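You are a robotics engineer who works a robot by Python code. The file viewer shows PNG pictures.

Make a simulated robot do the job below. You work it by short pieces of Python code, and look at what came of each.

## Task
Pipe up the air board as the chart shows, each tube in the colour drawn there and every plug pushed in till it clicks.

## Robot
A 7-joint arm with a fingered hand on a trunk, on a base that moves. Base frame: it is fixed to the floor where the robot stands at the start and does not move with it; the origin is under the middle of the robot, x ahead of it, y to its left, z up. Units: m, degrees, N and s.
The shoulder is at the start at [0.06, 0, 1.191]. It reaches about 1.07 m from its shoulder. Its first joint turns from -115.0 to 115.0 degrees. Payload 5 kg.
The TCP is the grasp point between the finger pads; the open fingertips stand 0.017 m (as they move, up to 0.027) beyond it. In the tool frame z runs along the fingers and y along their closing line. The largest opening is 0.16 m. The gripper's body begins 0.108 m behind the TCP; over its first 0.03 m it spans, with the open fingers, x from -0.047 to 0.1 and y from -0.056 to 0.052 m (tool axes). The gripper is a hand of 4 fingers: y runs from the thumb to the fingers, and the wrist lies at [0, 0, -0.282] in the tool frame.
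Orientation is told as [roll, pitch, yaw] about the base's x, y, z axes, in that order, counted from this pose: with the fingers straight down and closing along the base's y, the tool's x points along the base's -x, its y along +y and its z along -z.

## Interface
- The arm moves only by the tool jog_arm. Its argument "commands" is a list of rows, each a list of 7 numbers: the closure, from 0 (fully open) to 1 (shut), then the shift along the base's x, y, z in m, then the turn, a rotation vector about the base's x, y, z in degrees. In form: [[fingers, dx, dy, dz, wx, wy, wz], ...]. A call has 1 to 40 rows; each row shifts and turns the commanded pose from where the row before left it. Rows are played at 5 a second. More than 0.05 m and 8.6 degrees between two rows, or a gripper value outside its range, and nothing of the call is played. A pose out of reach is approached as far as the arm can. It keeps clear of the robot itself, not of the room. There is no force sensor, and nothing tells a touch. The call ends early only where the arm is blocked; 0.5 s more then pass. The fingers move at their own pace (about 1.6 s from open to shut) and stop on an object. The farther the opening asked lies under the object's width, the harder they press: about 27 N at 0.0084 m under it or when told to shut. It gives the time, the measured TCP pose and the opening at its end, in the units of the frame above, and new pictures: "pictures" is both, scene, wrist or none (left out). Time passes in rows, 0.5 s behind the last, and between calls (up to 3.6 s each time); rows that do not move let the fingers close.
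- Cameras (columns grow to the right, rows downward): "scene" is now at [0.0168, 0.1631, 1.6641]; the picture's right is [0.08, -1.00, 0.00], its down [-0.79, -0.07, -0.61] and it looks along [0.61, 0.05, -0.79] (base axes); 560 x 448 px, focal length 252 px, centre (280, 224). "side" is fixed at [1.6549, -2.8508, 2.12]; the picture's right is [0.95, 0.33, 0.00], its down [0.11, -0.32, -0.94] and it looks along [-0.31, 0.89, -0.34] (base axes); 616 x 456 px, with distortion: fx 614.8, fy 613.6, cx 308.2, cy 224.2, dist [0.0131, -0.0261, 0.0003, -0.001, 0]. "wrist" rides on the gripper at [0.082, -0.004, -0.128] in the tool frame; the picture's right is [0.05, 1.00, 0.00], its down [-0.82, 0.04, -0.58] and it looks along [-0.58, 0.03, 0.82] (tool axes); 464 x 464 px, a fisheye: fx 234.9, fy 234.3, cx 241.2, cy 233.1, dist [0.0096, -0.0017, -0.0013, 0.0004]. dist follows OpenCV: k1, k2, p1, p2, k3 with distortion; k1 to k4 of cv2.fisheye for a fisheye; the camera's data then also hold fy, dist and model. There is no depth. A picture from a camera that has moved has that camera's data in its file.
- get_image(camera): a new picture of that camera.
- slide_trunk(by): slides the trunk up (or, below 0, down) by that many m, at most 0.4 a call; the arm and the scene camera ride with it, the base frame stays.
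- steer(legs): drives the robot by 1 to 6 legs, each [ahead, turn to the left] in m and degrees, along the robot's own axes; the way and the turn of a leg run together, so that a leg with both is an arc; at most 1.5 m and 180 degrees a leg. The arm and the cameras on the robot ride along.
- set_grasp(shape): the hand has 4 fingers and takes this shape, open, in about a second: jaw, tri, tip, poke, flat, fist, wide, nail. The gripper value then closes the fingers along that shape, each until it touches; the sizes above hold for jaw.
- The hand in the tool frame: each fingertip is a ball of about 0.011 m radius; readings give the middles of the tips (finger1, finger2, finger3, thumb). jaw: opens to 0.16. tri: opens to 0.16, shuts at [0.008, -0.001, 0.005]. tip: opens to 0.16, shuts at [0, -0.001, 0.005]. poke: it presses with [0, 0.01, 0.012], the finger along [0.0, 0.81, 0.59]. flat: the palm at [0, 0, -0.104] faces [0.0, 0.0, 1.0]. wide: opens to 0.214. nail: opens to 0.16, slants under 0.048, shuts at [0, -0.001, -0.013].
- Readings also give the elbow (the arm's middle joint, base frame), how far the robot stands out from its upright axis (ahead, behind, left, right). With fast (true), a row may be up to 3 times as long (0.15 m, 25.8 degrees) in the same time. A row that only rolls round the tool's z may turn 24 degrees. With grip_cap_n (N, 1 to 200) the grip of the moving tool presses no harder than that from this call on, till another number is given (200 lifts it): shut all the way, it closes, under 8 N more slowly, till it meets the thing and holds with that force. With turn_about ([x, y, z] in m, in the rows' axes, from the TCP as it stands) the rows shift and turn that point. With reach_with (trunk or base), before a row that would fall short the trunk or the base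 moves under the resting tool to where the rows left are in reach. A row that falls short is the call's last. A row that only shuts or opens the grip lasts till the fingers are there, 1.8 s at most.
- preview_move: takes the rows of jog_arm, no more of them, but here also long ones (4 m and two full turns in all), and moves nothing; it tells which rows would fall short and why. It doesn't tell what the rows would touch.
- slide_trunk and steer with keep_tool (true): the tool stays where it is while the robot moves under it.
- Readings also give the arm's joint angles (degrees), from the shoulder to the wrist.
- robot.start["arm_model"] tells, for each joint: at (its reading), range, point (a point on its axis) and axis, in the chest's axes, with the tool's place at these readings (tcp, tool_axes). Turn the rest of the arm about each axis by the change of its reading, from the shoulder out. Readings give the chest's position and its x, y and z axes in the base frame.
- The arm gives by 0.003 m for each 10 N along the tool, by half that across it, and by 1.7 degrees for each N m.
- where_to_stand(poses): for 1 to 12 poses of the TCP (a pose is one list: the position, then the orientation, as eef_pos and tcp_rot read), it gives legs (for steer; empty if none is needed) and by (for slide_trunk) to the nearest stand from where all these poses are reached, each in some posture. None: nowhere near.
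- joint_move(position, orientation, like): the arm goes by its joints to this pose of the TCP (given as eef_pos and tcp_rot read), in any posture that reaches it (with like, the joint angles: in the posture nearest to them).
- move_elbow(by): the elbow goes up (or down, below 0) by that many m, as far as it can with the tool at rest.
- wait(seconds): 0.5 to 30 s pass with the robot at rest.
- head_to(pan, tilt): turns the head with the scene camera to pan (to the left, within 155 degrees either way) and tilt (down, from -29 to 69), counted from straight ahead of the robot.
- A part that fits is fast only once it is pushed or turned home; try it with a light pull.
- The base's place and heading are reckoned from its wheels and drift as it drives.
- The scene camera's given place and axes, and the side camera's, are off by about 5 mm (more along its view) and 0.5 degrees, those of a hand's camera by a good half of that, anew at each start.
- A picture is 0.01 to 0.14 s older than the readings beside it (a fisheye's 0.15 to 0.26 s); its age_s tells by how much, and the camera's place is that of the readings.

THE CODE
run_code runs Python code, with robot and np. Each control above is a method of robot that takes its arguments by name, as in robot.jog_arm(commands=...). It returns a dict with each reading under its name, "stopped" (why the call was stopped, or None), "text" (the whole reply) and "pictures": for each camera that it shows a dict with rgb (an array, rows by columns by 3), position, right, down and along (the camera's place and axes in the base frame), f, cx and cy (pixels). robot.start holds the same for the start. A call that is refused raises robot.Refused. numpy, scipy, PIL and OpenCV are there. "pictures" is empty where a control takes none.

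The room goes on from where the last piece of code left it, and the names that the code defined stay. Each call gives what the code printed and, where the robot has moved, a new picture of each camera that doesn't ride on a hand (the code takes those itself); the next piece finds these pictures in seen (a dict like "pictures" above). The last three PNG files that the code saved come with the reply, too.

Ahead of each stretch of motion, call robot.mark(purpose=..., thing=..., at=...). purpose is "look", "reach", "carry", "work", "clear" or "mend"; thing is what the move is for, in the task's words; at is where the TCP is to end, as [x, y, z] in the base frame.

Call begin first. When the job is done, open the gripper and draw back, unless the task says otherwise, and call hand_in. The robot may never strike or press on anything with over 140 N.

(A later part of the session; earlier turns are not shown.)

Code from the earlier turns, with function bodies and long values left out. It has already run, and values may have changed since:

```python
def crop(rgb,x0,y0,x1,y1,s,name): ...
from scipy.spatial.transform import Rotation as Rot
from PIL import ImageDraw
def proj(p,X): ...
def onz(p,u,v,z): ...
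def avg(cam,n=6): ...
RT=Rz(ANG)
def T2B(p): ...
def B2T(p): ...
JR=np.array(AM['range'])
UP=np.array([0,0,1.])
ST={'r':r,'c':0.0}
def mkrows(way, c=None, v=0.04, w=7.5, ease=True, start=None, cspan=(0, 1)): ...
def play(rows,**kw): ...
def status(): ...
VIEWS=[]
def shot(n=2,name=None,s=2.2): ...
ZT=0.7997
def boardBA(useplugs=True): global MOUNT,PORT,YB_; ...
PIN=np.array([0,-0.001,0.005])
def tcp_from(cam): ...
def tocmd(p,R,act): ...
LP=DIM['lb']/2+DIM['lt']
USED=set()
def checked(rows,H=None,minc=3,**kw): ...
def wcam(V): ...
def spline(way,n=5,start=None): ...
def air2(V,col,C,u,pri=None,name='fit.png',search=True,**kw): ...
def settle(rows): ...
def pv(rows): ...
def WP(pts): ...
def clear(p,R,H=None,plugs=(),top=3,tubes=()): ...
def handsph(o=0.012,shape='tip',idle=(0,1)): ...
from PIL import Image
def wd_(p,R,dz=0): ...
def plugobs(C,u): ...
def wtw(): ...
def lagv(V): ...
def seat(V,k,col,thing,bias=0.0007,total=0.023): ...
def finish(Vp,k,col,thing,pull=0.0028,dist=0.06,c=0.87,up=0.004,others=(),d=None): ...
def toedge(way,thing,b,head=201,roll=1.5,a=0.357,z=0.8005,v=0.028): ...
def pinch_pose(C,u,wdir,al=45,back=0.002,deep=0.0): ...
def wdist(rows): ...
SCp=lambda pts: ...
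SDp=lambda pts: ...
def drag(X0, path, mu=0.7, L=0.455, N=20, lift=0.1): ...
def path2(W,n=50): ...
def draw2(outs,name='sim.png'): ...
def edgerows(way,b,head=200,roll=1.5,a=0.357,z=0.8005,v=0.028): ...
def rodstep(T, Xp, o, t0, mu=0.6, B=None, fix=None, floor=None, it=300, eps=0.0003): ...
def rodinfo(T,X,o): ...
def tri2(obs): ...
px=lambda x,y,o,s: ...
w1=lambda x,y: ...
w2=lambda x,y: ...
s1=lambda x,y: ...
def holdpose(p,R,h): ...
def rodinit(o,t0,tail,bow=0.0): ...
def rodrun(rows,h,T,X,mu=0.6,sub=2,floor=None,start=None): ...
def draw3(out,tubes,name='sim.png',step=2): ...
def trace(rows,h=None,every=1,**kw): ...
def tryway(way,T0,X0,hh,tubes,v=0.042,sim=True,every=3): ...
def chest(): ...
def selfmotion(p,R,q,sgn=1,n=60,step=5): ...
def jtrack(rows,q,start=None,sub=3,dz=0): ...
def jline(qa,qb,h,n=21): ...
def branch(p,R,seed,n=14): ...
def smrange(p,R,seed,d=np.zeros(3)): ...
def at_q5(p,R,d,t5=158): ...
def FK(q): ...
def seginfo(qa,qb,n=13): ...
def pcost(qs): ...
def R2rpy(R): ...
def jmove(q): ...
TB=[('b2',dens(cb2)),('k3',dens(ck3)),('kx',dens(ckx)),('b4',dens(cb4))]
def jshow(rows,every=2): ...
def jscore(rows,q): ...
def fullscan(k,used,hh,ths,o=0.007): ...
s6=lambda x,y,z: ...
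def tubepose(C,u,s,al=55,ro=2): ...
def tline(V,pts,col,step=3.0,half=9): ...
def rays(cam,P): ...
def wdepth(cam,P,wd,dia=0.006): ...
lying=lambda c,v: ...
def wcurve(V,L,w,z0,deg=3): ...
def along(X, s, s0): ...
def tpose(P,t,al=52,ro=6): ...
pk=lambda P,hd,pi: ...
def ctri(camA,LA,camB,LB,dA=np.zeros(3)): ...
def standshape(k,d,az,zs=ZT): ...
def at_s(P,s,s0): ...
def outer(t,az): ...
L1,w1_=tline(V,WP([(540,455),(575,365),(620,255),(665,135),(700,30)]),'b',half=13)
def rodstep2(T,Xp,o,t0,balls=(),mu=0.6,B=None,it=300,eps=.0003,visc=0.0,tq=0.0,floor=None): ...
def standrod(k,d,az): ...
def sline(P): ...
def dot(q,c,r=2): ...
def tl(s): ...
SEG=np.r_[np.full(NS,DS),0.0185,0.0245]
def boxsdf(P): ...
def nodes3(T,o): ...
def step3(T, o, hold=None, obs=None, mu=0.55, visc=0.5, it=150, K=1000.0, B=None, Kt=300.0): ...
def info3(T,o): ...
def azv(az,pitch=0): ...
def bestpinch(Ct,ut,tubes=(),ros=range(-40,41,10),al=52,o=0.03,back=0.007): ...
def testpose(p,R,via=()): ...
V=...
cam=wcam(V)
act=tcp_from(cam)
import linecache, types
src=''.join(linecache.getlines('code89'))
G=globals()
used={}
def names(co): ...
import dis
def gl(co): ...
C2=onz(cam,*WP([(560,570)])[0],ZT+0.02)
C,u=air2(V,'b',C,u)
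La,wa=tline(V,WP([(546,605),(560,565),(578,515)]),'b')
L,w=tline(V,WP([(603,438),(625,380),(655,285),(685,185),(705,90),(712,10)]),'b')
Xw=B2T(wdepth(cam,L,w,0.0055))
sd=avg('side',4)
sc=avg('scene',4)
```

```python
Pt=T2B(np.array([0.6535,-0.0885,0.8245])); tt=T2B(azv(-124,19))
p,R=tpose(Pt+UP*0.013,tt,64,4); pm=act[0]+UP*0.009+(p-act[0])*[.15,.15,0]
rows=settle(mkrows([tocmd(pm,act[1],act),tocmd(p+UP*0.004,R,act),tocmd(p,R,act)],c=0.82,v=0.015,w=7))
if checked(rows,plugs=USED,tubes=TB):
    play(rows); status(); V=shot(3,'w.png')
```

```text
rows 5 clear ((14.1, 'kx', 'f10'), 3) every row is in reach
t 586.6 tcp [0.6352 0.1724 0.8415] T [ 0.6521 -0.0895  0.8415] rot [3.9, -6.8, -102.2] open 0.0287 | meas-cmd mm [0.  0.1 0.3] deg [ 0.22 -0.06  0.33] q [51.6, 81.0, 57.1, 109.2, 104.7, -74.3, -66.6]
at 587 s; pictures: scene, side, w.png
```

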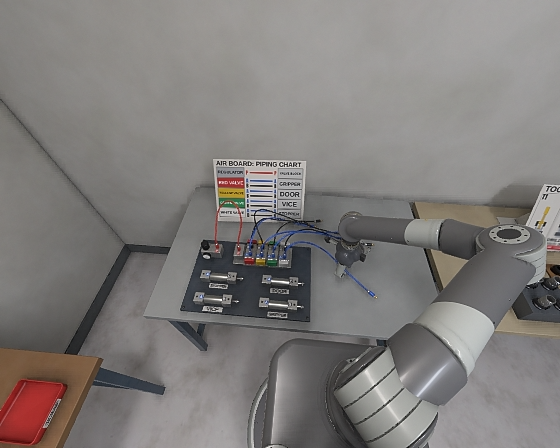

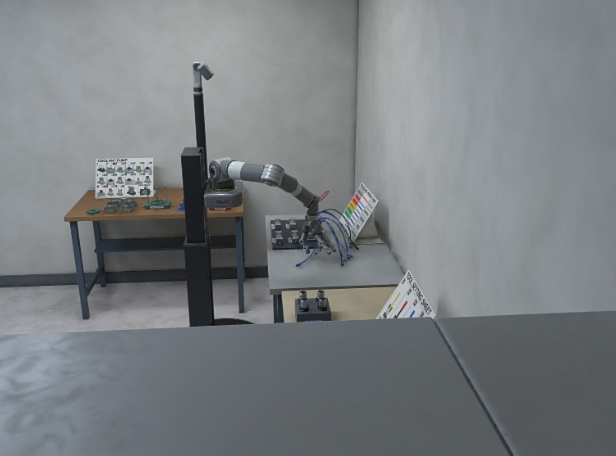

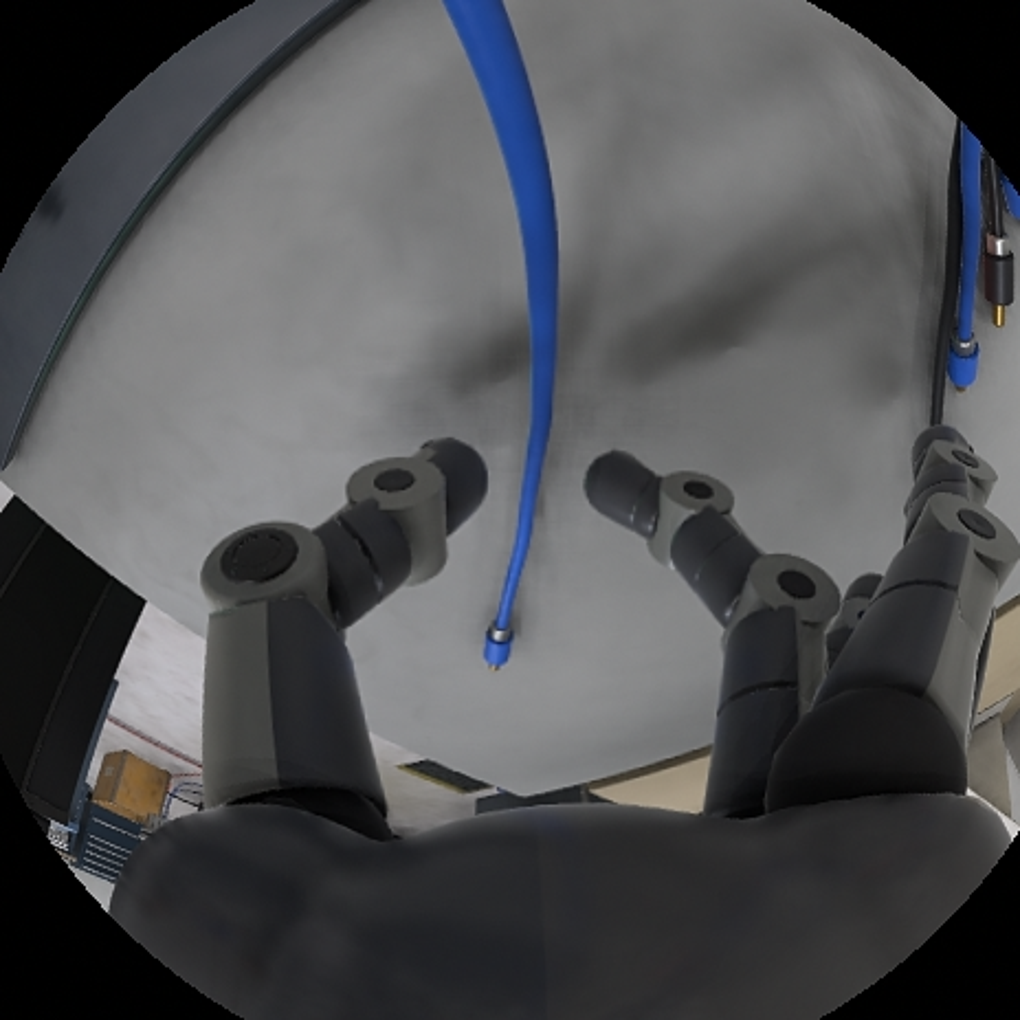

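```python
camP,LP_=cam,np.r_[La,L]; cam=wcam(V); act=tcp_from(cam)
L,w=tline(V,WP([(505,618),(520,550),(532,480),(542,400),(543,300),(535,200)]),'b'); Xw=B2T(wdepth(cam,L,w,0.0055)); Yc=ctri(cam,L[::3],camP,LP_)
for a_,b_ in zip(Xw[::3],Yc): print(np.round(a_,4),np.round(B2T(b_[:3]),4),round(b_[3],2))
C=onz(cam,*WP([(497,650)])[0],ZT+0.009); print(B2T(C))
```

```text
[ 0.5845 -0.1753  0.8067] [ 0.5806 -0.1813  0.8015] 0.0
[ 0.5941 -0.1652  0.8056] [ 0.5904 -0.171   0.8001] 0.0
[ 0.6014 -0.1585  0.8019] [ 0.6002 -0.1604  0.7999] 0.0
[ 0.6132 -0.1443  0.8067] [ 0.6098 -0.15    0.8006] 0.0
[ 0.6222 -0.1338  0.8087] [ 0.6194 -0.1386  0.8031] 0.0
[ 0.6277 -0.1276  0.8057] [ 0.6277 -0.1275  0.8058] 0.0
[ 0.6358 -0.116   0.81  ] [ 0.6357 -0.1162  0.8096] 0.0
[ 0.6433 -0.1057  0.8139] [ 0.6425 -0.1074  0.8116] 0.01
[ 0.65   -0.0965  0.8175] [ 0.6492 -0.0982  0.815 ] 0.0
[ 0.6571 -0.086   0.8243] [ 0.6555 -0.0893  0.819 ] 0.0
[ 0.664  -0.0752  0.8332] [ 0.6614 -0.0809  0.8234] 0.0
[ 0.6694 -0.0657  0.8406] [ 0.6672 -0.0708  0.8312] 0.0
[ 0.6734 -0.0587  0.8448] [ 0.6716 -0.0632  0.8358] 0.01
[ 0.6772 -0.0525  0.8486] [ 0.6754 -0.057   0.8388] 0.01
[ 0.6807 -0.046   0.8539] [ 0.6791 -0.0502  0.8438] 0.01
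[ 0.6832 -0.0414  0.8552] [ 0.6824 -0.0438  0.849 ] 0.0
[ 0.6861 -0.0355  0.8613] [ 0.6852 -0.0385  0.8526] 0.01
[ 0.6884 -0.0312  0.8638] [ 0.6877 -0.0337  0.8556] 0.0
[ 0.6906 -0.0268  0.8675] [ 0.69   -0.0291  0.859 ] 0.02
[ 0.6925 -0.0227  0.8714] [ 0.6921 -0.0247  0.863 ] 0.01
[ 0.694  -0.0193  0.8729] [ 0.6938 -0.0205  0.867 ] 0.01
[ 0.6954 -0.0159  0.8753] [ 0.6953 -0.0166  0.8707] 0.0
[ 0.567  -0.1955  0.8087]
at 587 s; pictures: none, as the robot has not moved
```

```python
Pt=T2B(np.array([0.6535,-0.0912,0.8203])); d=Pt-(act[0]+act[1]@PIN); print(B2T(d),clear(act[0]+d,act[1],handsph(0.02)))
play([[0.86]+list(map(float,d*.6))+[0,0,0],[0.9]+list(map(float,d*.4))+[0,0,0],[0.9,0,0,0,0,0,0],[1,0,0,0,0,0,0]],grip_cap_n=8); status(); t=np.array(ST['r']['fingertips']); print('pad distance %.1f'%(np.linalg.norm(t[1]-t[3])*1e3)); V=shot(3,'w.png')
```

```text
[ 0.0009 -0.0002 -0.016 ] [(2.4, 'table', 'thn'), (103.4, 'plate', 'thk2'), (121.0, 'dorod', 'thk2')]
t 588.6 tcp [0.6374 0.172  0.8247] T [ 0.6539 -0.0907  0.8247] rot [3.9, -6.8, -102.3] open 0.0 | meas-cmd mm [ 1.3 -0.5 -0.6] deg [ 0.22 -0.06  0.23] q [51.0, 82.4, 55.9, 107.9, 103.1, -73.3, -66.8]
pad distance 25.3
at 589 s; pictures: scene, side, w.png
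```

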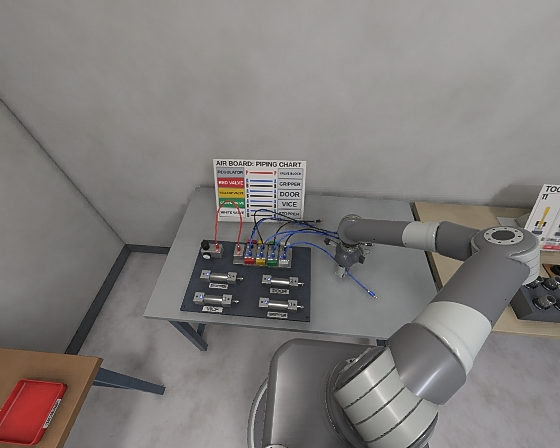

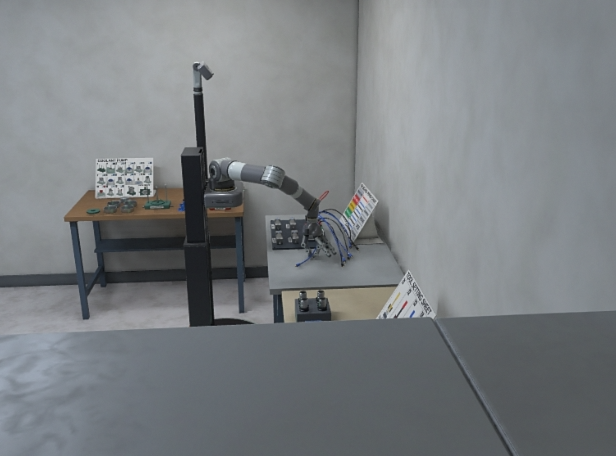

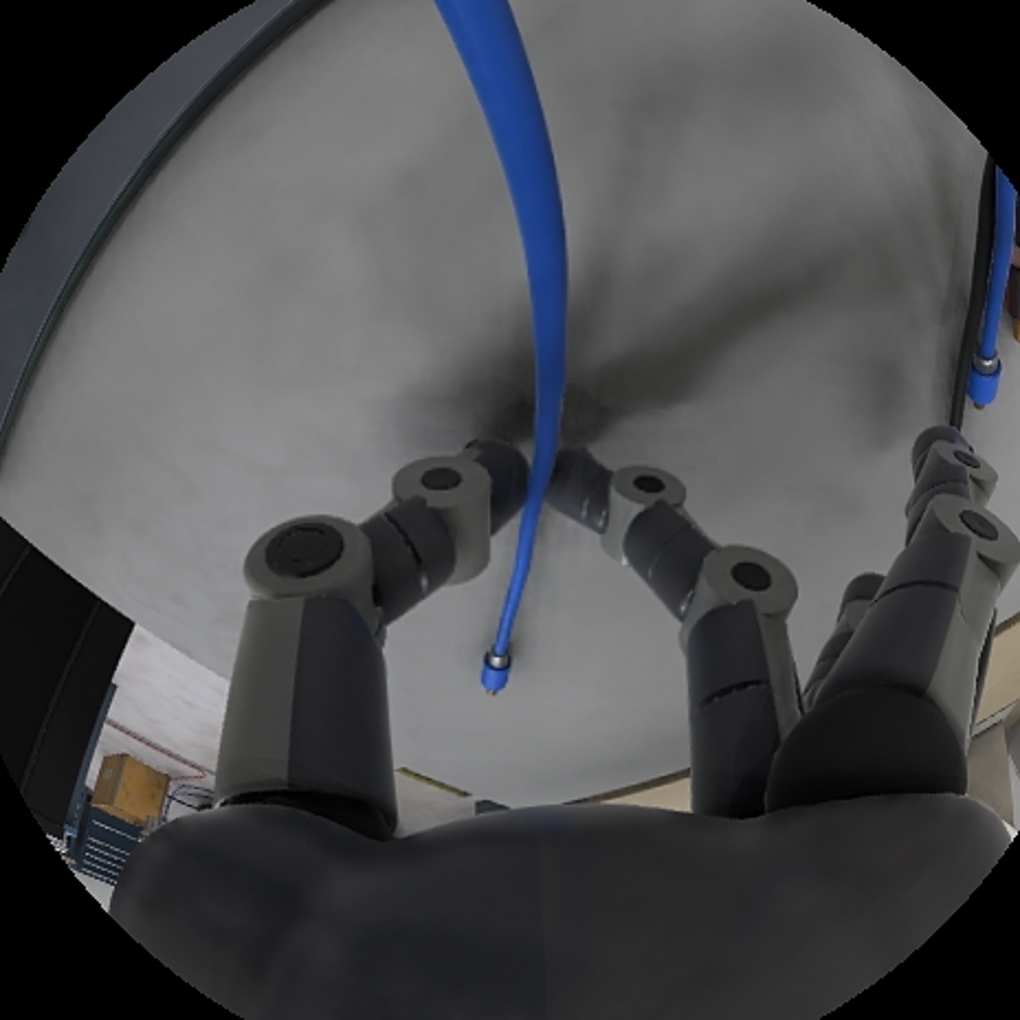

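```python
cam=wcam(V); act=tcp_from(cam); Q0=act[0]+act[1]@PIN
C=onz(cam,*WP([(495,676)])[0],ZT+0.007); print(B2T(C),np.linalg.norm(C-Q0))
SN=np.r_[0,np.cumsum(SEG)]
def rod_at(T,o,s):
    X=nodes3(T,o); f_=lambda x:np.array([np.interp(x,SN,X[:,j]) for j in range(3)]); t=f_(min(s+.012,SN[-1]))-f_(s-.012); return f_(s),t/np.linalg.norm(t)
def leanrod(k,d,az,lean):
    o,T,X=standrod(k,d,az); ax=X[-1]-o; ax/=np.linalg.norm(ax); Rl=Rot.from_rotvec(ax*np.radians(lean)); return o,Rl.apply(T),Rl.apply(np.cross(azv(az),UP))
def rpose(P,t,nrm,al):
    # pinch pose on a tube point P (table coords), tangent t, closing line along the arch's normal
    w_=np.cross(nrm,t); return pinch_pose(T2B(P),T2B(t),T2B(w_),al,0.0)
sp=0.498-0.163
q=ST['r']['joint angles']
for d,az in ((0.24,-100),(0.25,-105),(0.25,-112)):
    o,T,nrm=leanrod('WA',d,az,9); P,t=rod_at(T,o,sp); Pb,tb=rod_at(T,o,0.498-0.031); print(d,az,info3(T,o),'pinch',np.round(P,3),'pitch %.0f'%-np.degrees(np.arcsin(t[2])),np.round(nrm,2))
    p,R=rpose(P,t,nrm,64); p2,R2=rpose(Pb,T[-1],nrm,46); rows=mkrows([tocmd(p,R,act),tocmd(p2,R2,act)],v=0.04,w=7)
    print('  ',np.round(B2T(R[:,2]),2),np.round(B2T(R2[:,2]),2),round(np.degrees(Rot.from_matrix(R2@R.T).magnitude())),jscore(rows,q),np.round(jtrack(rows,q)[-1][0]),clear(p2,R2,handsph(0.02),tubes=TB,top=2),wd_(p2,R2))
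print(JR)
```

```text
[ 0.5631 -0.1984  0.8067] 0.14137033539086283
0.24 -100 plug [ 0.626 -0.068  0.827] span 0.240 pitch 80 az 22 top [0.625 0.056 1.023] pinch [ 0.61  -0.049  0.96 ] pitch 60 [-0.96  0.22 -0.15]
   [ 0.25  0.53 -0.81] [ 0.27  0.75 -0.61] 17 q6 56 err 0.000 q1max 96 q5max 127 elz 1.11-1.34 [  96.  117.   68.  103.  127.  -63. -161.] [(12.5, 'table', 'f30'), (23.9, 'kx', 'f3n')] 0.547
0.25 -105 plug [ 0.603 -0.071  0.827] span 0.250 pitch 81 az -5 top [0.615 0.06  1.022] pinch [ 0.591 -0.044  0.96 ] pitch 58 [-0.94  0.3  -0.15]
   [ 0.29  0.48 -0.83] [ 0.32  0.68 -0.66] 15 q6 51 err 0.000 q1max 100 q5max 118 elz 1.14-1.34 [ 100.  112.   63.  112.  118.  -54. -154.] [(14.0, 'table', 'f30'), (47.7, 'kx', 'f10')] 0.503
0.25 -112 plug [ 0.575 -0.061  0.827] span 0.250 pitch 81 az -12 top [0.602 0.068 1.022] pinch [ 0.566 -0.033  0.96 ] pitch 58 [-0.9   0.42 -0.15]
   [ 0.34  0.45 -0.83] [ 0.4   0.63 -0.66] 15 q6 40 err 0.000 q1max 105 q5max 108 elz 1.17-1.34 [ 105.  108.   56.  120.  108.  -41. -148.] [(14.0, 'table', 'f30'), (78.0, 'kx', 'f10')] 0.458
[[-112.  112.]
 [ -18.  155.]
 [-147.  147.]
 [   2.  147.]
 [-164.  164.]
 [-164.  164.]
 [-172.  172.]]
at 589 s; pictures: none, as the robot has not moved
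```

```python
sp=0.498-0.166
o,Tf,nrm=leanrod('WA',0.26,-104,9); Xf=nodes3(Tf,o); P,t=rod_at(Tf,o,sp); Pb,tb=rod_at(Tf,o,0.498-0.031); print(np.round(Xf[-1],4),info3(Tf,o),np.round(P,4),-np.degrees(np.arcsin(t[2])))
# hanging shape with the pinch 2 cm higher
T=Tf.copy()
for i in range(12): T=step3(T,o,hold=(sp,P+UP*0.02,t),visc=1.0)
Xh=nodes3(T,o); print('hanging tip',np.round(Xh[-1],4),info3(T,o)); off=Xh[-1]-(P+UP*0.02); print(off)
P1=Xf[-1]+UP*0.006-off; print('P1',P1)
T1=T.copy()
for i in range(8): T1=step3(T1,o,hold=(sp,P1,t),visc=1.0)
print('at P1',np.round(nodes3(T1,o)[-1],4))
T2=T1.copy(); Pm=P1-UP*0.008
for a_,b_ in ((P1,Pm),(Pm,P)):
    for f_ in np.linspace(0.2,1,5): T2=step3(T2,o,hold=(sp,a_+(b_-a_)*f_,t),visc=0.3)
print('stood',np.round(nodes3(T2,o)[-1],4),info3(T2,o))
for al2 in (46,50):
    p,R=rpose(P,t,nrm,64); p2,R2=rpose(Pb,Tf[-1],nrm,al2); rows=mkrows([tocmd(p,R,act),tocmd(p2,R2,act)],v=0.04,w=7); print(jscore(rows,q),np.round(jtrack(rows,q)[-1][0]),clear(p2,R2,handsph(0.02),tubes=TB,top=2),pv(rows))
```

```text
[ 0.609  -0.0824  0.8026] plug [ 0.606 -0.081  0.827] span 0.260 pitch 81 az -30 top [0.617 0.059 1.021] [ 0.5952 -0.0455  0.9612] 55.85002262611137
hanging tip [ 0.5892 -0.1089  0.8283] plug [ 0.59  -0.101  0.852] span 0.291 pitch 71 az -95 top [0.616 0.039 1.031]
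[-0.006  -0.0635 -0.1529]
P1 [ 0.6149 -0.0189  0.9615]
at P1 [ 0.6102 -0.0795  0.8073]
stood [ 0.5918 -0.1053  0.8069] plug [ 0.592 -0.098  0.83 ] span 0.287 pitch 73 az -92 top [0.622 0.057 1.021]
q6 52 err 0.000 q1max 98 q5max 115 elz 1.16-1.34 [  98.  110.   64.  113.  115.  -54. -150.] [(14.4, 'table', 'thn'), (46.7, 'kx', 'f10')] every row is in reach
q6 52 err 0.000 q1max 100 q5max 120 elz 1.14-1.34 [ 100.  113.   64.  110.  120.  -56. -156.] [(14.1, 'table', 'f30'), (48.5, 'kx', 'f10')] every row is in reach
at 589 s; pictures: scene, side
```

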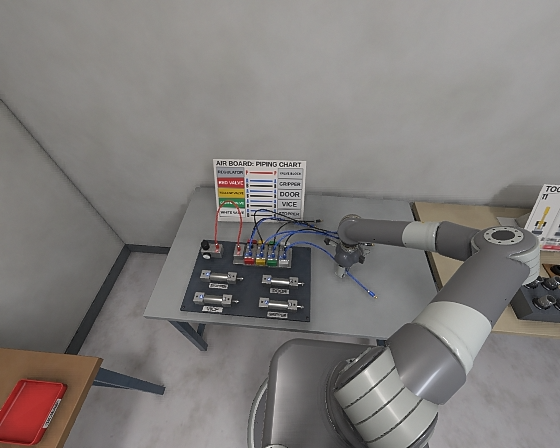

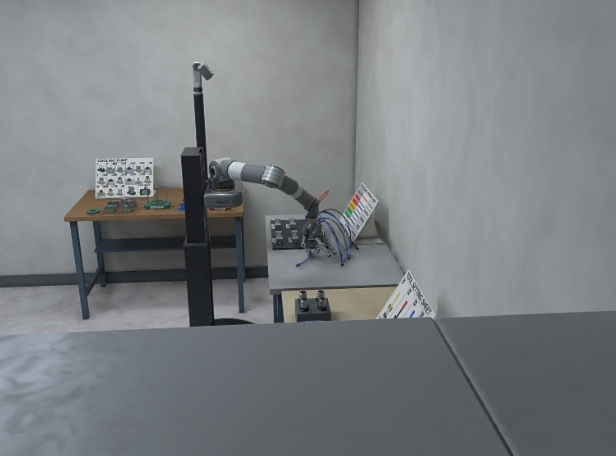

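```python
az=-104; th_=azv(az,73); n0=np.cross(azv(az),UP); Ph=np.array([0.609,-0.0824,ZT+0.1745])-azv(az)*0.032
T=Tf.copy()
for i in range(10): T=step3(T,o,hold=(sp,Ph,th_),visc=0.7)
print(np.round(Ph,4),'tip',np.round(nodes3(T,o)[-1],4),info3(T,o))
p,R=rpose(Ph,th_,n0,64); pm,Rm=rpose(np.array([0.634,-0.088,0.905]),azv(-112,48),np.cross(azv(-112),UP),64)
rows=settle(mkrows(spline([tocmd(pm,Rm,act),tocmd(p,R,act)]),v=0.028,w=6.5)); print(jscore(rows,q))
if checked(rows,H=handsph(0.004),plugs=USED,tubes=TB,minc=1):
    robot.mark(purpose='carry',thing='blue tube: stand its plug on the table for a grip on the plug',at=[float(x) for x in p]); play(rows); status(); V=shot(3,'w.png')
    sd=avg('side',4); sc=avg('scene',4); crop(sc['rgb'],230,190,430,350,5,'sc.png'); crop(sd['rgb'],260,170,380,280,8,'sd.png')
```

```text
[ 0.6167 -0.0514  0.9742] tip [ 0.6078 -0.0872  0.8123] plug [ 0.609 -0.083  0.836] span 0.265 pitch 79 az -104 top [0.636 0.027 1.029]
q6 62 err 0.000 q1max 92 q5max 134 elz 1.22-1.33
rows 11 clear ((7.6, 'kx', 'f10'), 0) every row is in reach
t 591.2 tcp [0.5894 0.1901 0.9772] T [ 0.6168 -0.0553  0.9772] rot [-0.1, 46.9, -81.4] open 0.0 | meas-cmd mm [ 1.1 -0.2  0.7] deg [ 0.08  0.1  -0.1 ] q [92.1, 101.4, 78.1, 116.6, 133.9, -67.4, -134.9]
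at 591 s; pictures: scene, side, w.png, sc.png, sd.png
```

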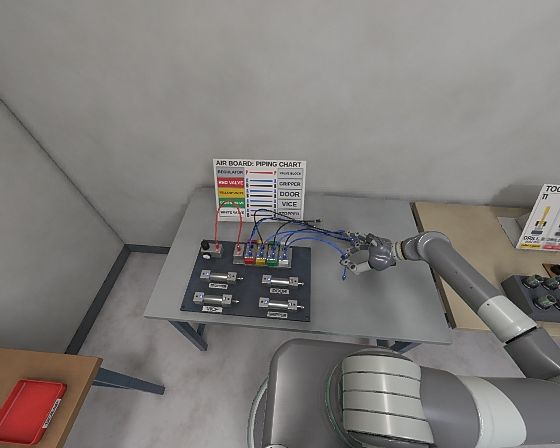

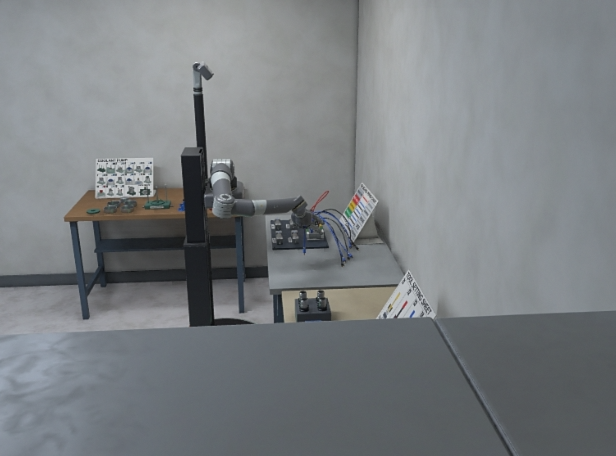

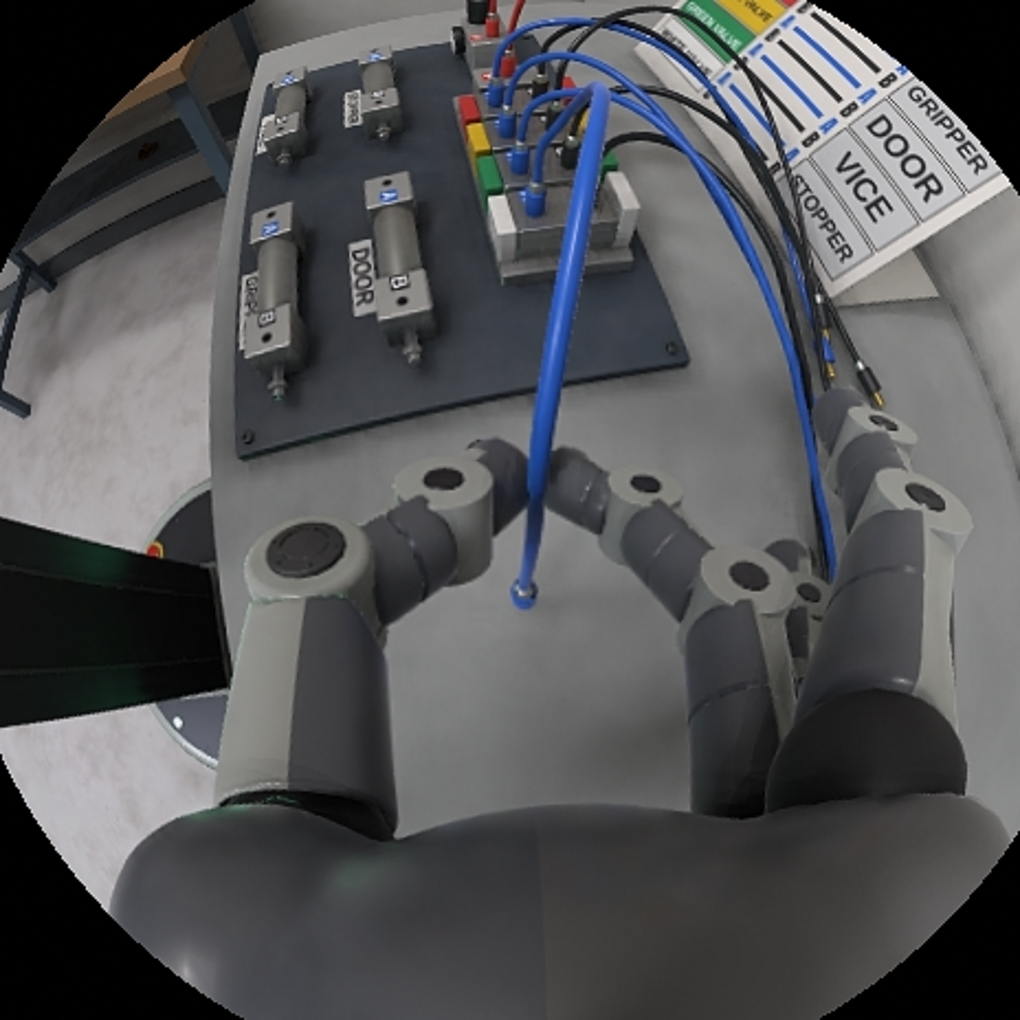

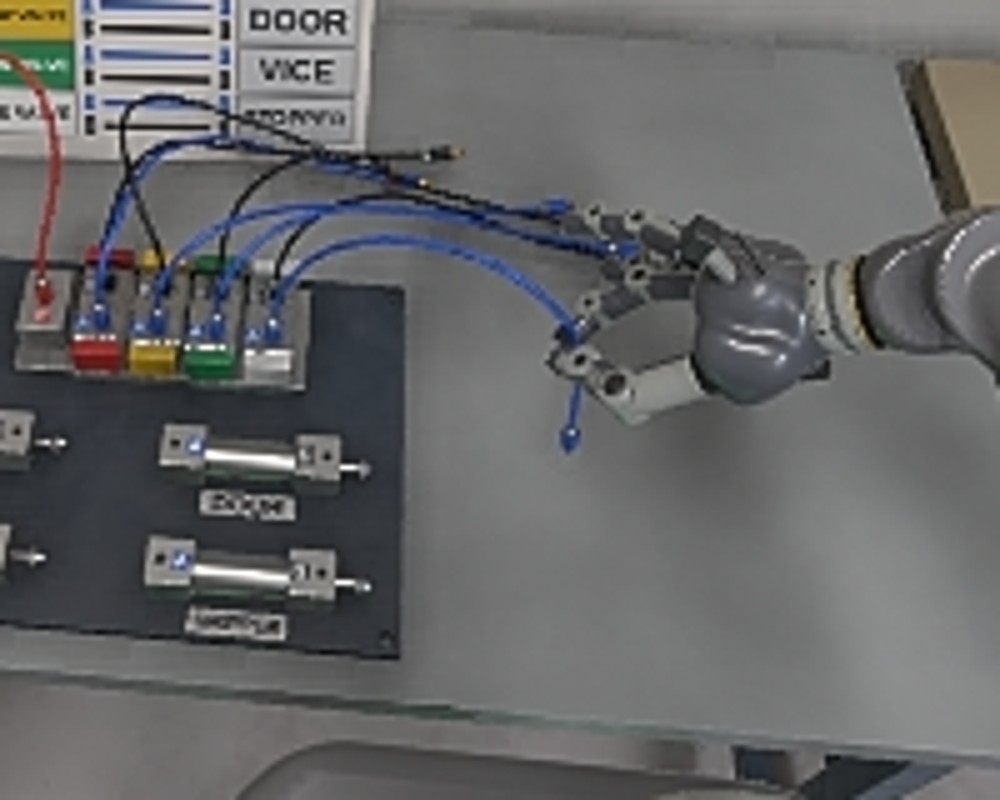

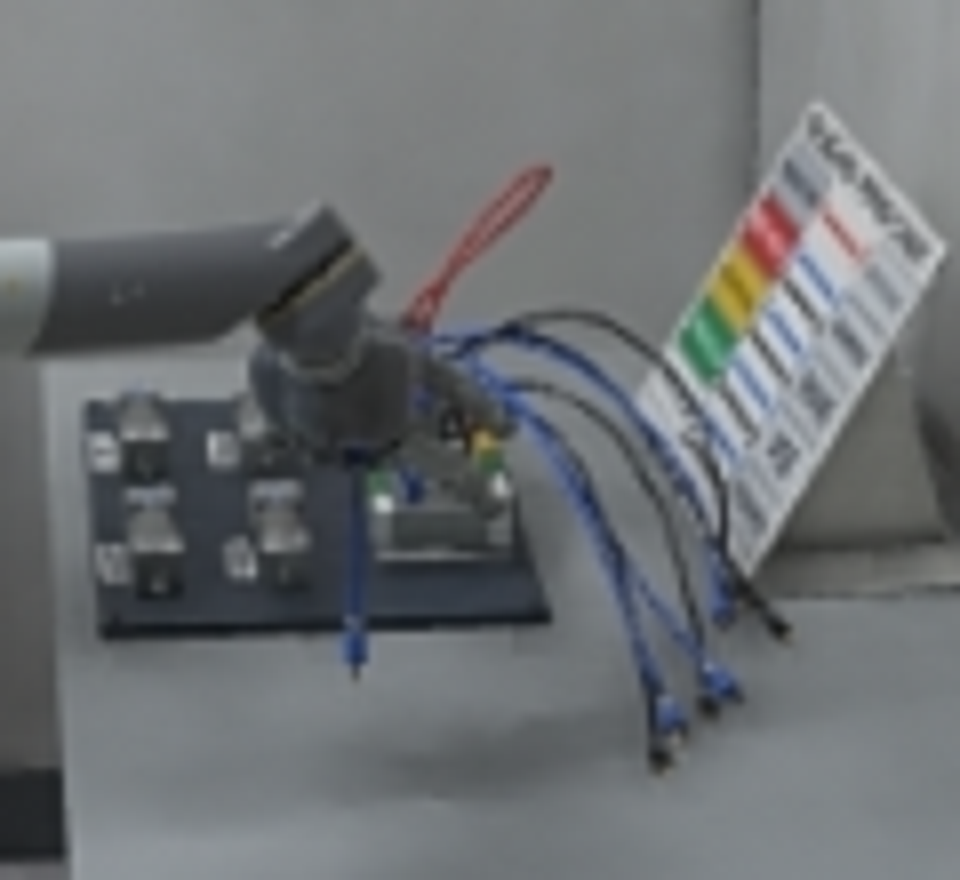

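```python
cam=wcam(V); act=tcp_from(cam); Q0=act[0]+act[1]@PIN
def onsph(cam,uv,c,r):
    d=rays(cam,[uv])[0]; v=cam['position']-c; b=v@d; return cam['position']+d*(-b+np.sqrt(b*b-v@v+r*r))
C=onsph(cam,WP([(524,596)])[0],Q0,0.1410); u=T2B(azv(-104,82)); print(B2T(C),B2T(Q0))
C_,u_=air2(V,'b',C,u); C=onsph(cam,proj(cam,C_),Q0,0.1410); print(B2T(C),'u',B2T(u_),'tip',B2T(C+u_*LP))
L,w=tline(V,WP([(526,572),(533,520),(540,460),(551,380),(566,290),(583,200),(597,120)]),'b'); Xw=B2T(wdepth(cam,L,w,0.0055)); print(np.round(Xw[::5],4))
print(np.round(nodes3(T,o)[8:],4))
print(tri2([(cam,proj(cam,C)),(sd,SDp([(355,650)])[0])])[0]@RT if False else B2T(tri2([(cam,proj(cam,C)),(sd,SDp([(355,650)])[0])])[0]))
I=Image.fromarray(V['rgb']).resize((1020,1020),Image.BICUBIC); dr=ImageDraw.Draw(I)
for q_ in proj(cam,T2B(nodes3(T,o))): x,y=(q_+.5)*2.2-.5; dr.ellipse([x-3,y-3,x+3,y+3],fill=(255,0,0))
I.save('a.png')
```

```text
[ 0.6115 -0.0779  0.8348] [ 0.6179 -0.0507  0.973 ]
air: T [ 0.6116 -0.0769  0.8412] head 285.9 pitch 78.1 score 41 rms 0.47 n 75 [0.2 0.3 6.  0.7 0.9]
air2: T [ 0.6121 -0.0767  0.8315] head 289.6 pitch 79.5 cost 170 n 261 dist 0.2928
[ 0.612  -0.0768  0.8345] u [-0.0109 -0.1823 -0.9832] tip [ 0.6117 -0.0813  0.8106]
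[[ 0.6138 -0.0679  0.8711]
 [ 0.6149 -0.0639  0.949 ]
 [ 0.6194 -0.0501  0.9357]
 [ 0.6188 -0.0471  0.9838]
 [ 0.6209 -0.0413  0.9939]
 [ 0.6228 -0.0362  1.0033]
 [ 0.6251 -0.0306  1.01  ]
 [ 0.6278 -0.0235  1.0134]
 [ 0.6305 -0.0172  1.0182]
 [ 0.6325 -0.0126  1.0252]
 [ 0.6359 -0.0044  1.0276]
 [ 0.6397  0.005   1.0296]
 [ 0.6442  0.016   1.0312]
 [ 0.6512  0.033   1.0293]]
[[ 0.6472  0.0705  1.023 ]
 [ 0.6418  0.0491  1.0283]
 [ 0.6363  0.027   1.0295]
 [ 0.6309  0.0052  1.0261]
 [ 0.6257 -0.0154  1.0179]
 [ 0.6213 -0.0333  1.0045]
 [ 0.6179 -0.0468  0.9866]
 [ 0.616  -0.0544  0.9652]
 [ 0.6144 -0.0608  0.9434]
 [ 0.613  -0.0663  0.9214]
 [ 0.6118 -0.071   0.8992]
 [ 0.6107 -0.0754  0.8769]
 [ 0.6097 -0.0795  0.8545]
 [ 0.6089 -0.0828  0.8364]
 [ 0.6078 -0.0872  0.8123]]
[ 0.612  -0.0769  0.8371]
at 591 s; pictures: fit.png, a.png
```

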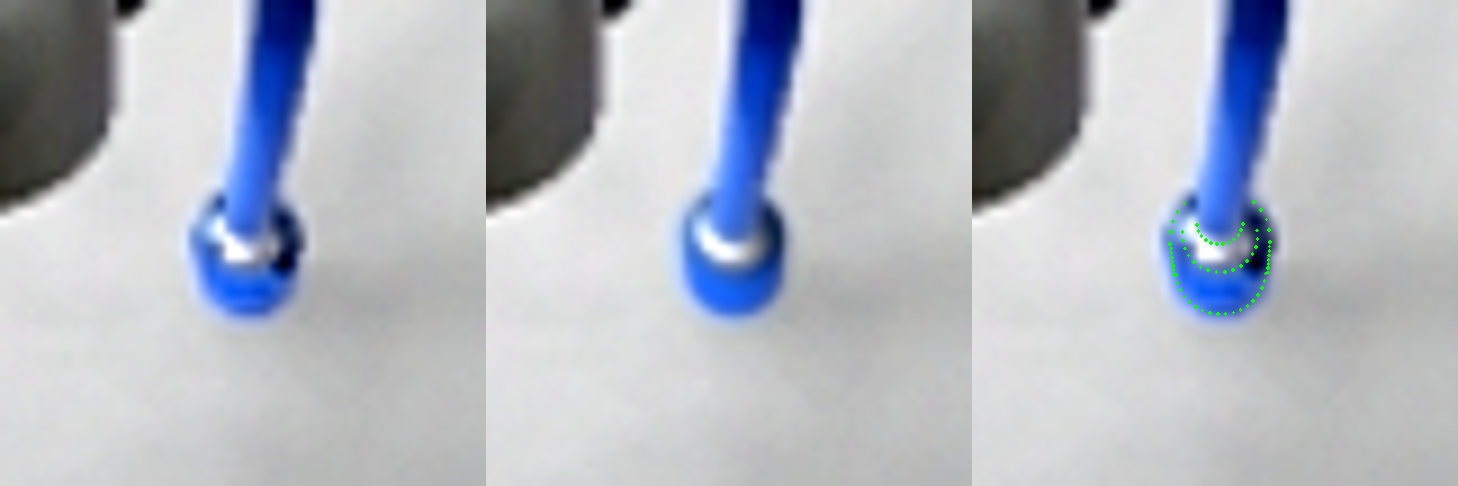

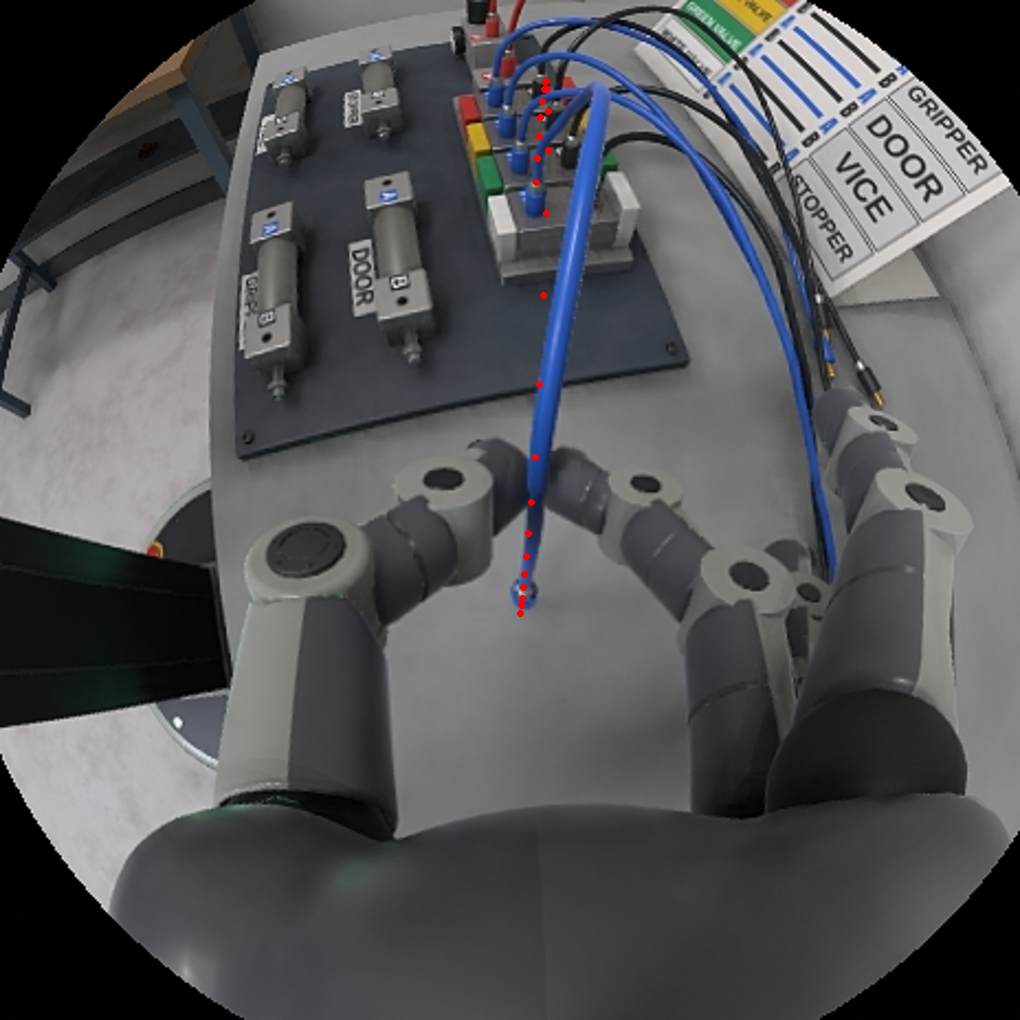

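```python
tip=B2T(C+u_*LP); dv=tip-B2T(PORT['WA']); d_,az=np.linalg.norm(dv[:2]),np.degrees(np.arctan2(dv[1],dv[0])); print(d_,az)
o,Tf,nrm=leanrod('WA',d_,az,11); Xf=nodes3(Tf,o); P,t=rod_at(Tf,o,sp); print(np.round(Xf[-1],4),np.round(P,4),np.linalg.norm(P-Xf[-1]))
pin0=np.r_[tip[:2],ZT+0.0012]; P=pin0+(P-Xf[-1])/np.linalg.norm(P-Xf[-1])*0.1622
t2=Rot.from_rotvec(nrm*np.radians(-7)).apply(t); t2=t2 if t2[2]<t[2] else Rot.from_rotvec(nrm*np.radians(7)).apply(t)
p,R=rpose(P,t2,nrm,64); pm=act[0]-UP*(tip[2]-pin0[2]+0.0005)
rows=settle(mkrows([tocmd(pm,act[1],act)],v=0.006,ease=False)); rows=rows[:-1]+settle(mkrows([tocmd(p,R,act)],v=0.012,w=6,start=tocmd(pm,act[1],act))); print(np.round(P,4),jscore(rows,q))
if checked(rows,H=handsph(0.004),plugs=USED,tubes=TB,minc=1):
    play(rows); status(); V=shot(3,'w.png'); cam=wcam(V); act=tcp_from(cam); Q0=act[0]+act[1]@PIN
    u=T2B(Tf[-1]); C_,u_=air2(V,'b',T2B(pin0)-u*LP,u)
    sd=avg('side',4); sc=avg('scene',4); crop(sc['rgb'],230,190,430,350,5,'sc.png')
```

```text
0.2582800914512449 -103.49370729039292
[ 0.6116 -0.0812  0.8026] [ 0.5923 -0.0445  0.9606] 0.16335268408619144
[ 0.5926 -0.0448  0.9578] q6 52 err 0.000 q1max 96 q5max 135 elz 1.23-1.26
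rows 7 clear ((79.9, 'kx', 'f3n'), 1) every row is in reach
t 592.8 tcp [0.5619 0.1854 0.9619] T [ 0.5897 -0.0489  0.9619] rot [13.3, 37.5, -75.6] open 0.0 | meas-cmd mm [ 0.1 -0.9 -0.1] deg [0.23 0.16 0.01] q [97.3, 97.4, 73.9, 130.9, 109.3, -56.1, -125.2]
air: T [ 0.5961 -0.0825  0.8384] head 311.3 pitch 76.7 score 32 rms 0.28 n 75 [0.9 0.4 5.1 0.7 0.8]
air2: T [ 0.596  -0.0826  0.8384] head 314.9 pitch 76.9 cost 98 n 257 dist 0.2764
at 593 s; pictures: scene, side, w.png, fit.png, sc.png
```

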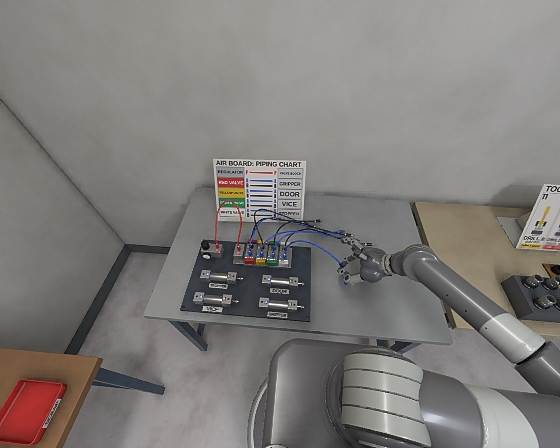

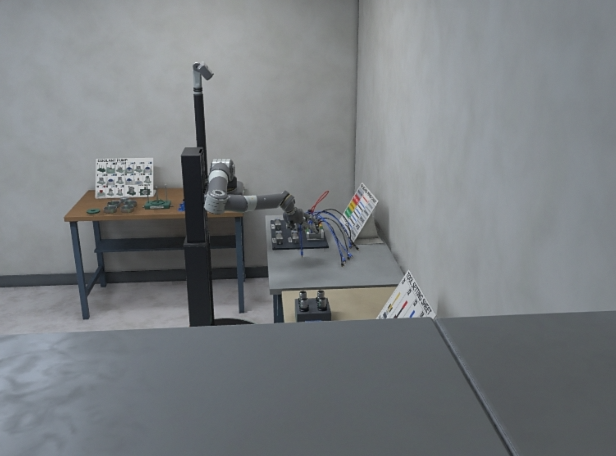

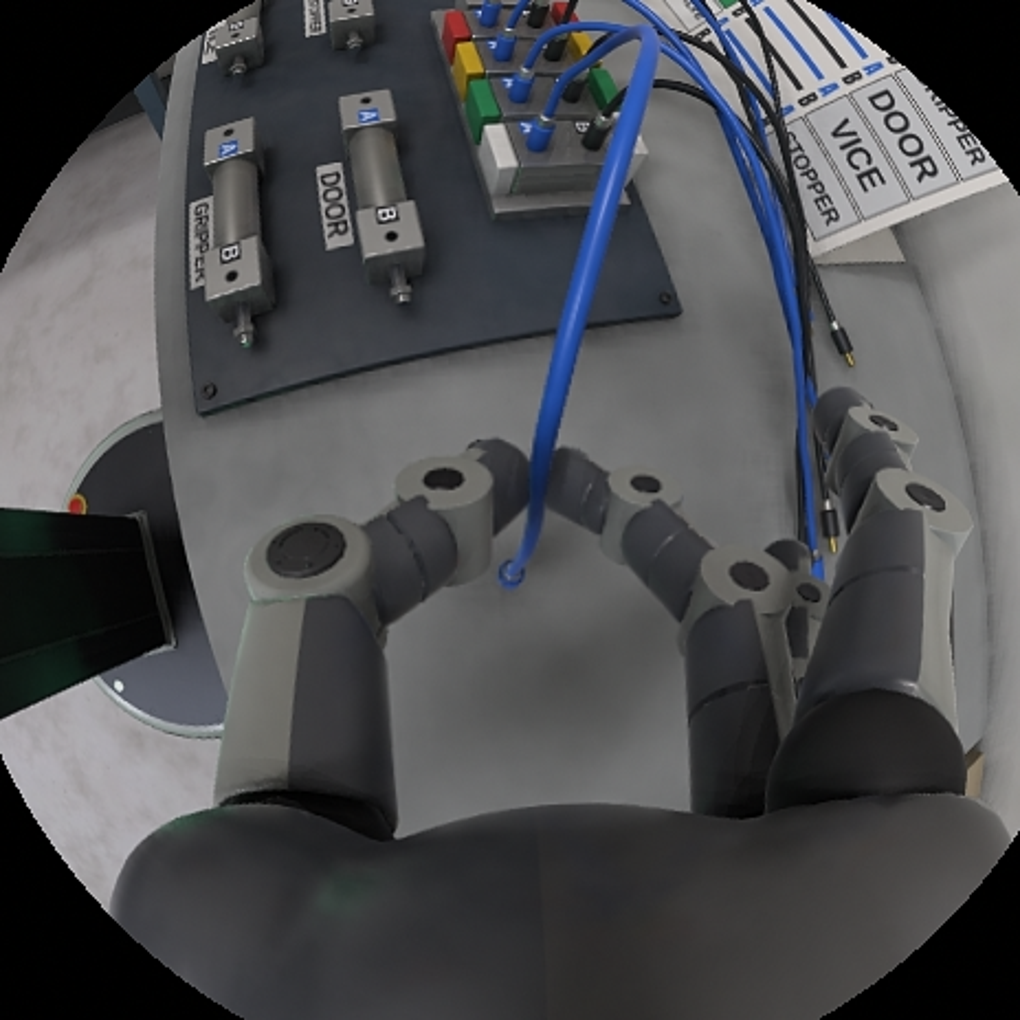

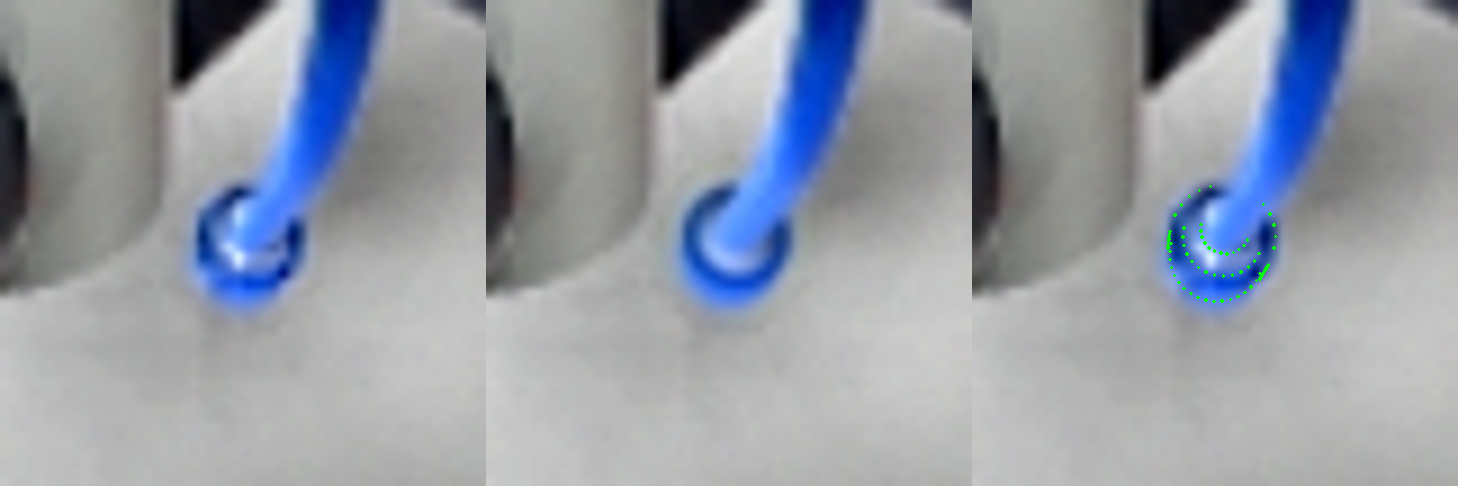

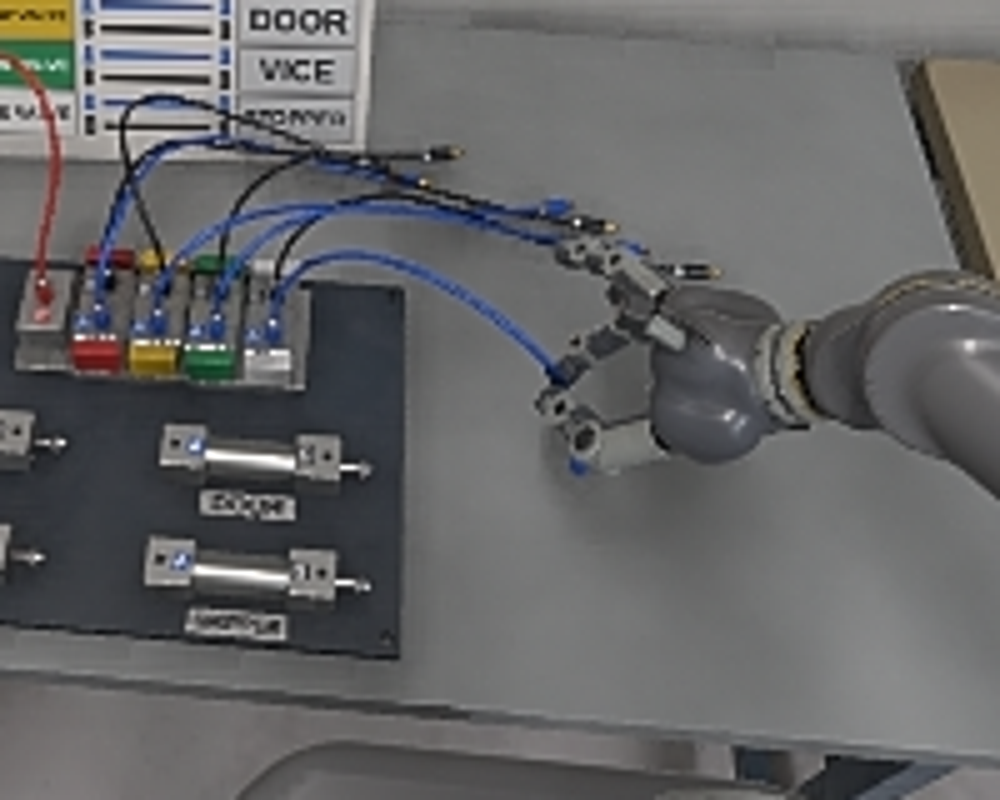

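```python
Vg=VIEWS[-3]; cg=wcam(Vg); ag=tcp_from(cg); Qg=ag[0]+ag[1]@PIN; print(B2T(Qg))
for W_2,uv in ((VIEWS[-3],(495,676)),(VIEWS[-4],(497,650)),(VIEWS[-5],(534,640))):
    c_=wcam(W_2); Cg=onz(c_,*WP([uv])[0],ZT+0.007); ug=T2B(azv(-130,1)); Cg,ug=air2(W_2,'b',Cg,ug,name=None); Cg=onz(c_,*proj(c_,Cg),ZT+0.0068); print('  on table',B2T(Cg),np.linalg.norm(Cg-Qg))
crop(sd['rgb'],285,220,330,275,18,'b.png')
for r_ in (0.136,0.139,0.142): C=onsph(cam,proj(cam,C_),Q0,r_); print(r_,B2T(C),B2T(C+u_*LP),np.round((proj(sd,C)-[.75,-3]-[285,220]+.5)*18))
```

```text
[ 0.653  -0.0903  0.8214]
air: T [ 0.567  -0.1935  0.807 ] head 251.5 pitch -2.5 score 44 rms 0.39 n 79 [0.9 4.4 2.5 0.6 1. ]
air2: T [ 0.5673 -0.193   0.8073] head 251.9 pitch -0.5 cost 431 n 433 dist 0.2677
  on table [ 0.5665 -0.1941  0.8065] 0.13585610853129004
air: T [ 0.5693 -0.193   0.8077] head 253.0 pitch -0.2 score 45 rms 0.49 n 81 [0.9 4.5 2.9 0.6 1.1]
air2: T [ 0.5696 -0.1925  0.808 ] head 252.3 pitch 1.0 cost 429 n 429 dist 0.2731
  on table [ 0.5684 -0.1944  0.8065] 0.1349650842825489
air: T [ 0.571  -0.1879  0.811 ] head 252.8 pitch -0.3 score 49 rms 0.50 n 80 [0.3 3.7 2.5 0.6 1.1]
air2: T [ 0.57   -0.1895  0.8098] head 252.9 pitch -1.3 cost 620 n 516 dist 0.2554
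  on table [ 0.5679 -0.1937  0.8065] 0.13473548310901906
0.136 [ 0.5976 -0.0838  0.8282] [ 0.5996 -0.0889  0.8045] [305. 599.]
0.139 [ 0.598  -0.0842  0.8252] [ 0.6001 -0.0893  0.8015] [307. 609.]
0.142 [ 0.5985 -0.0845  0.8222] [ 0.6006 -0.0896  0.7985] [308. 618.]
at 593 s; pictures: b.png
```

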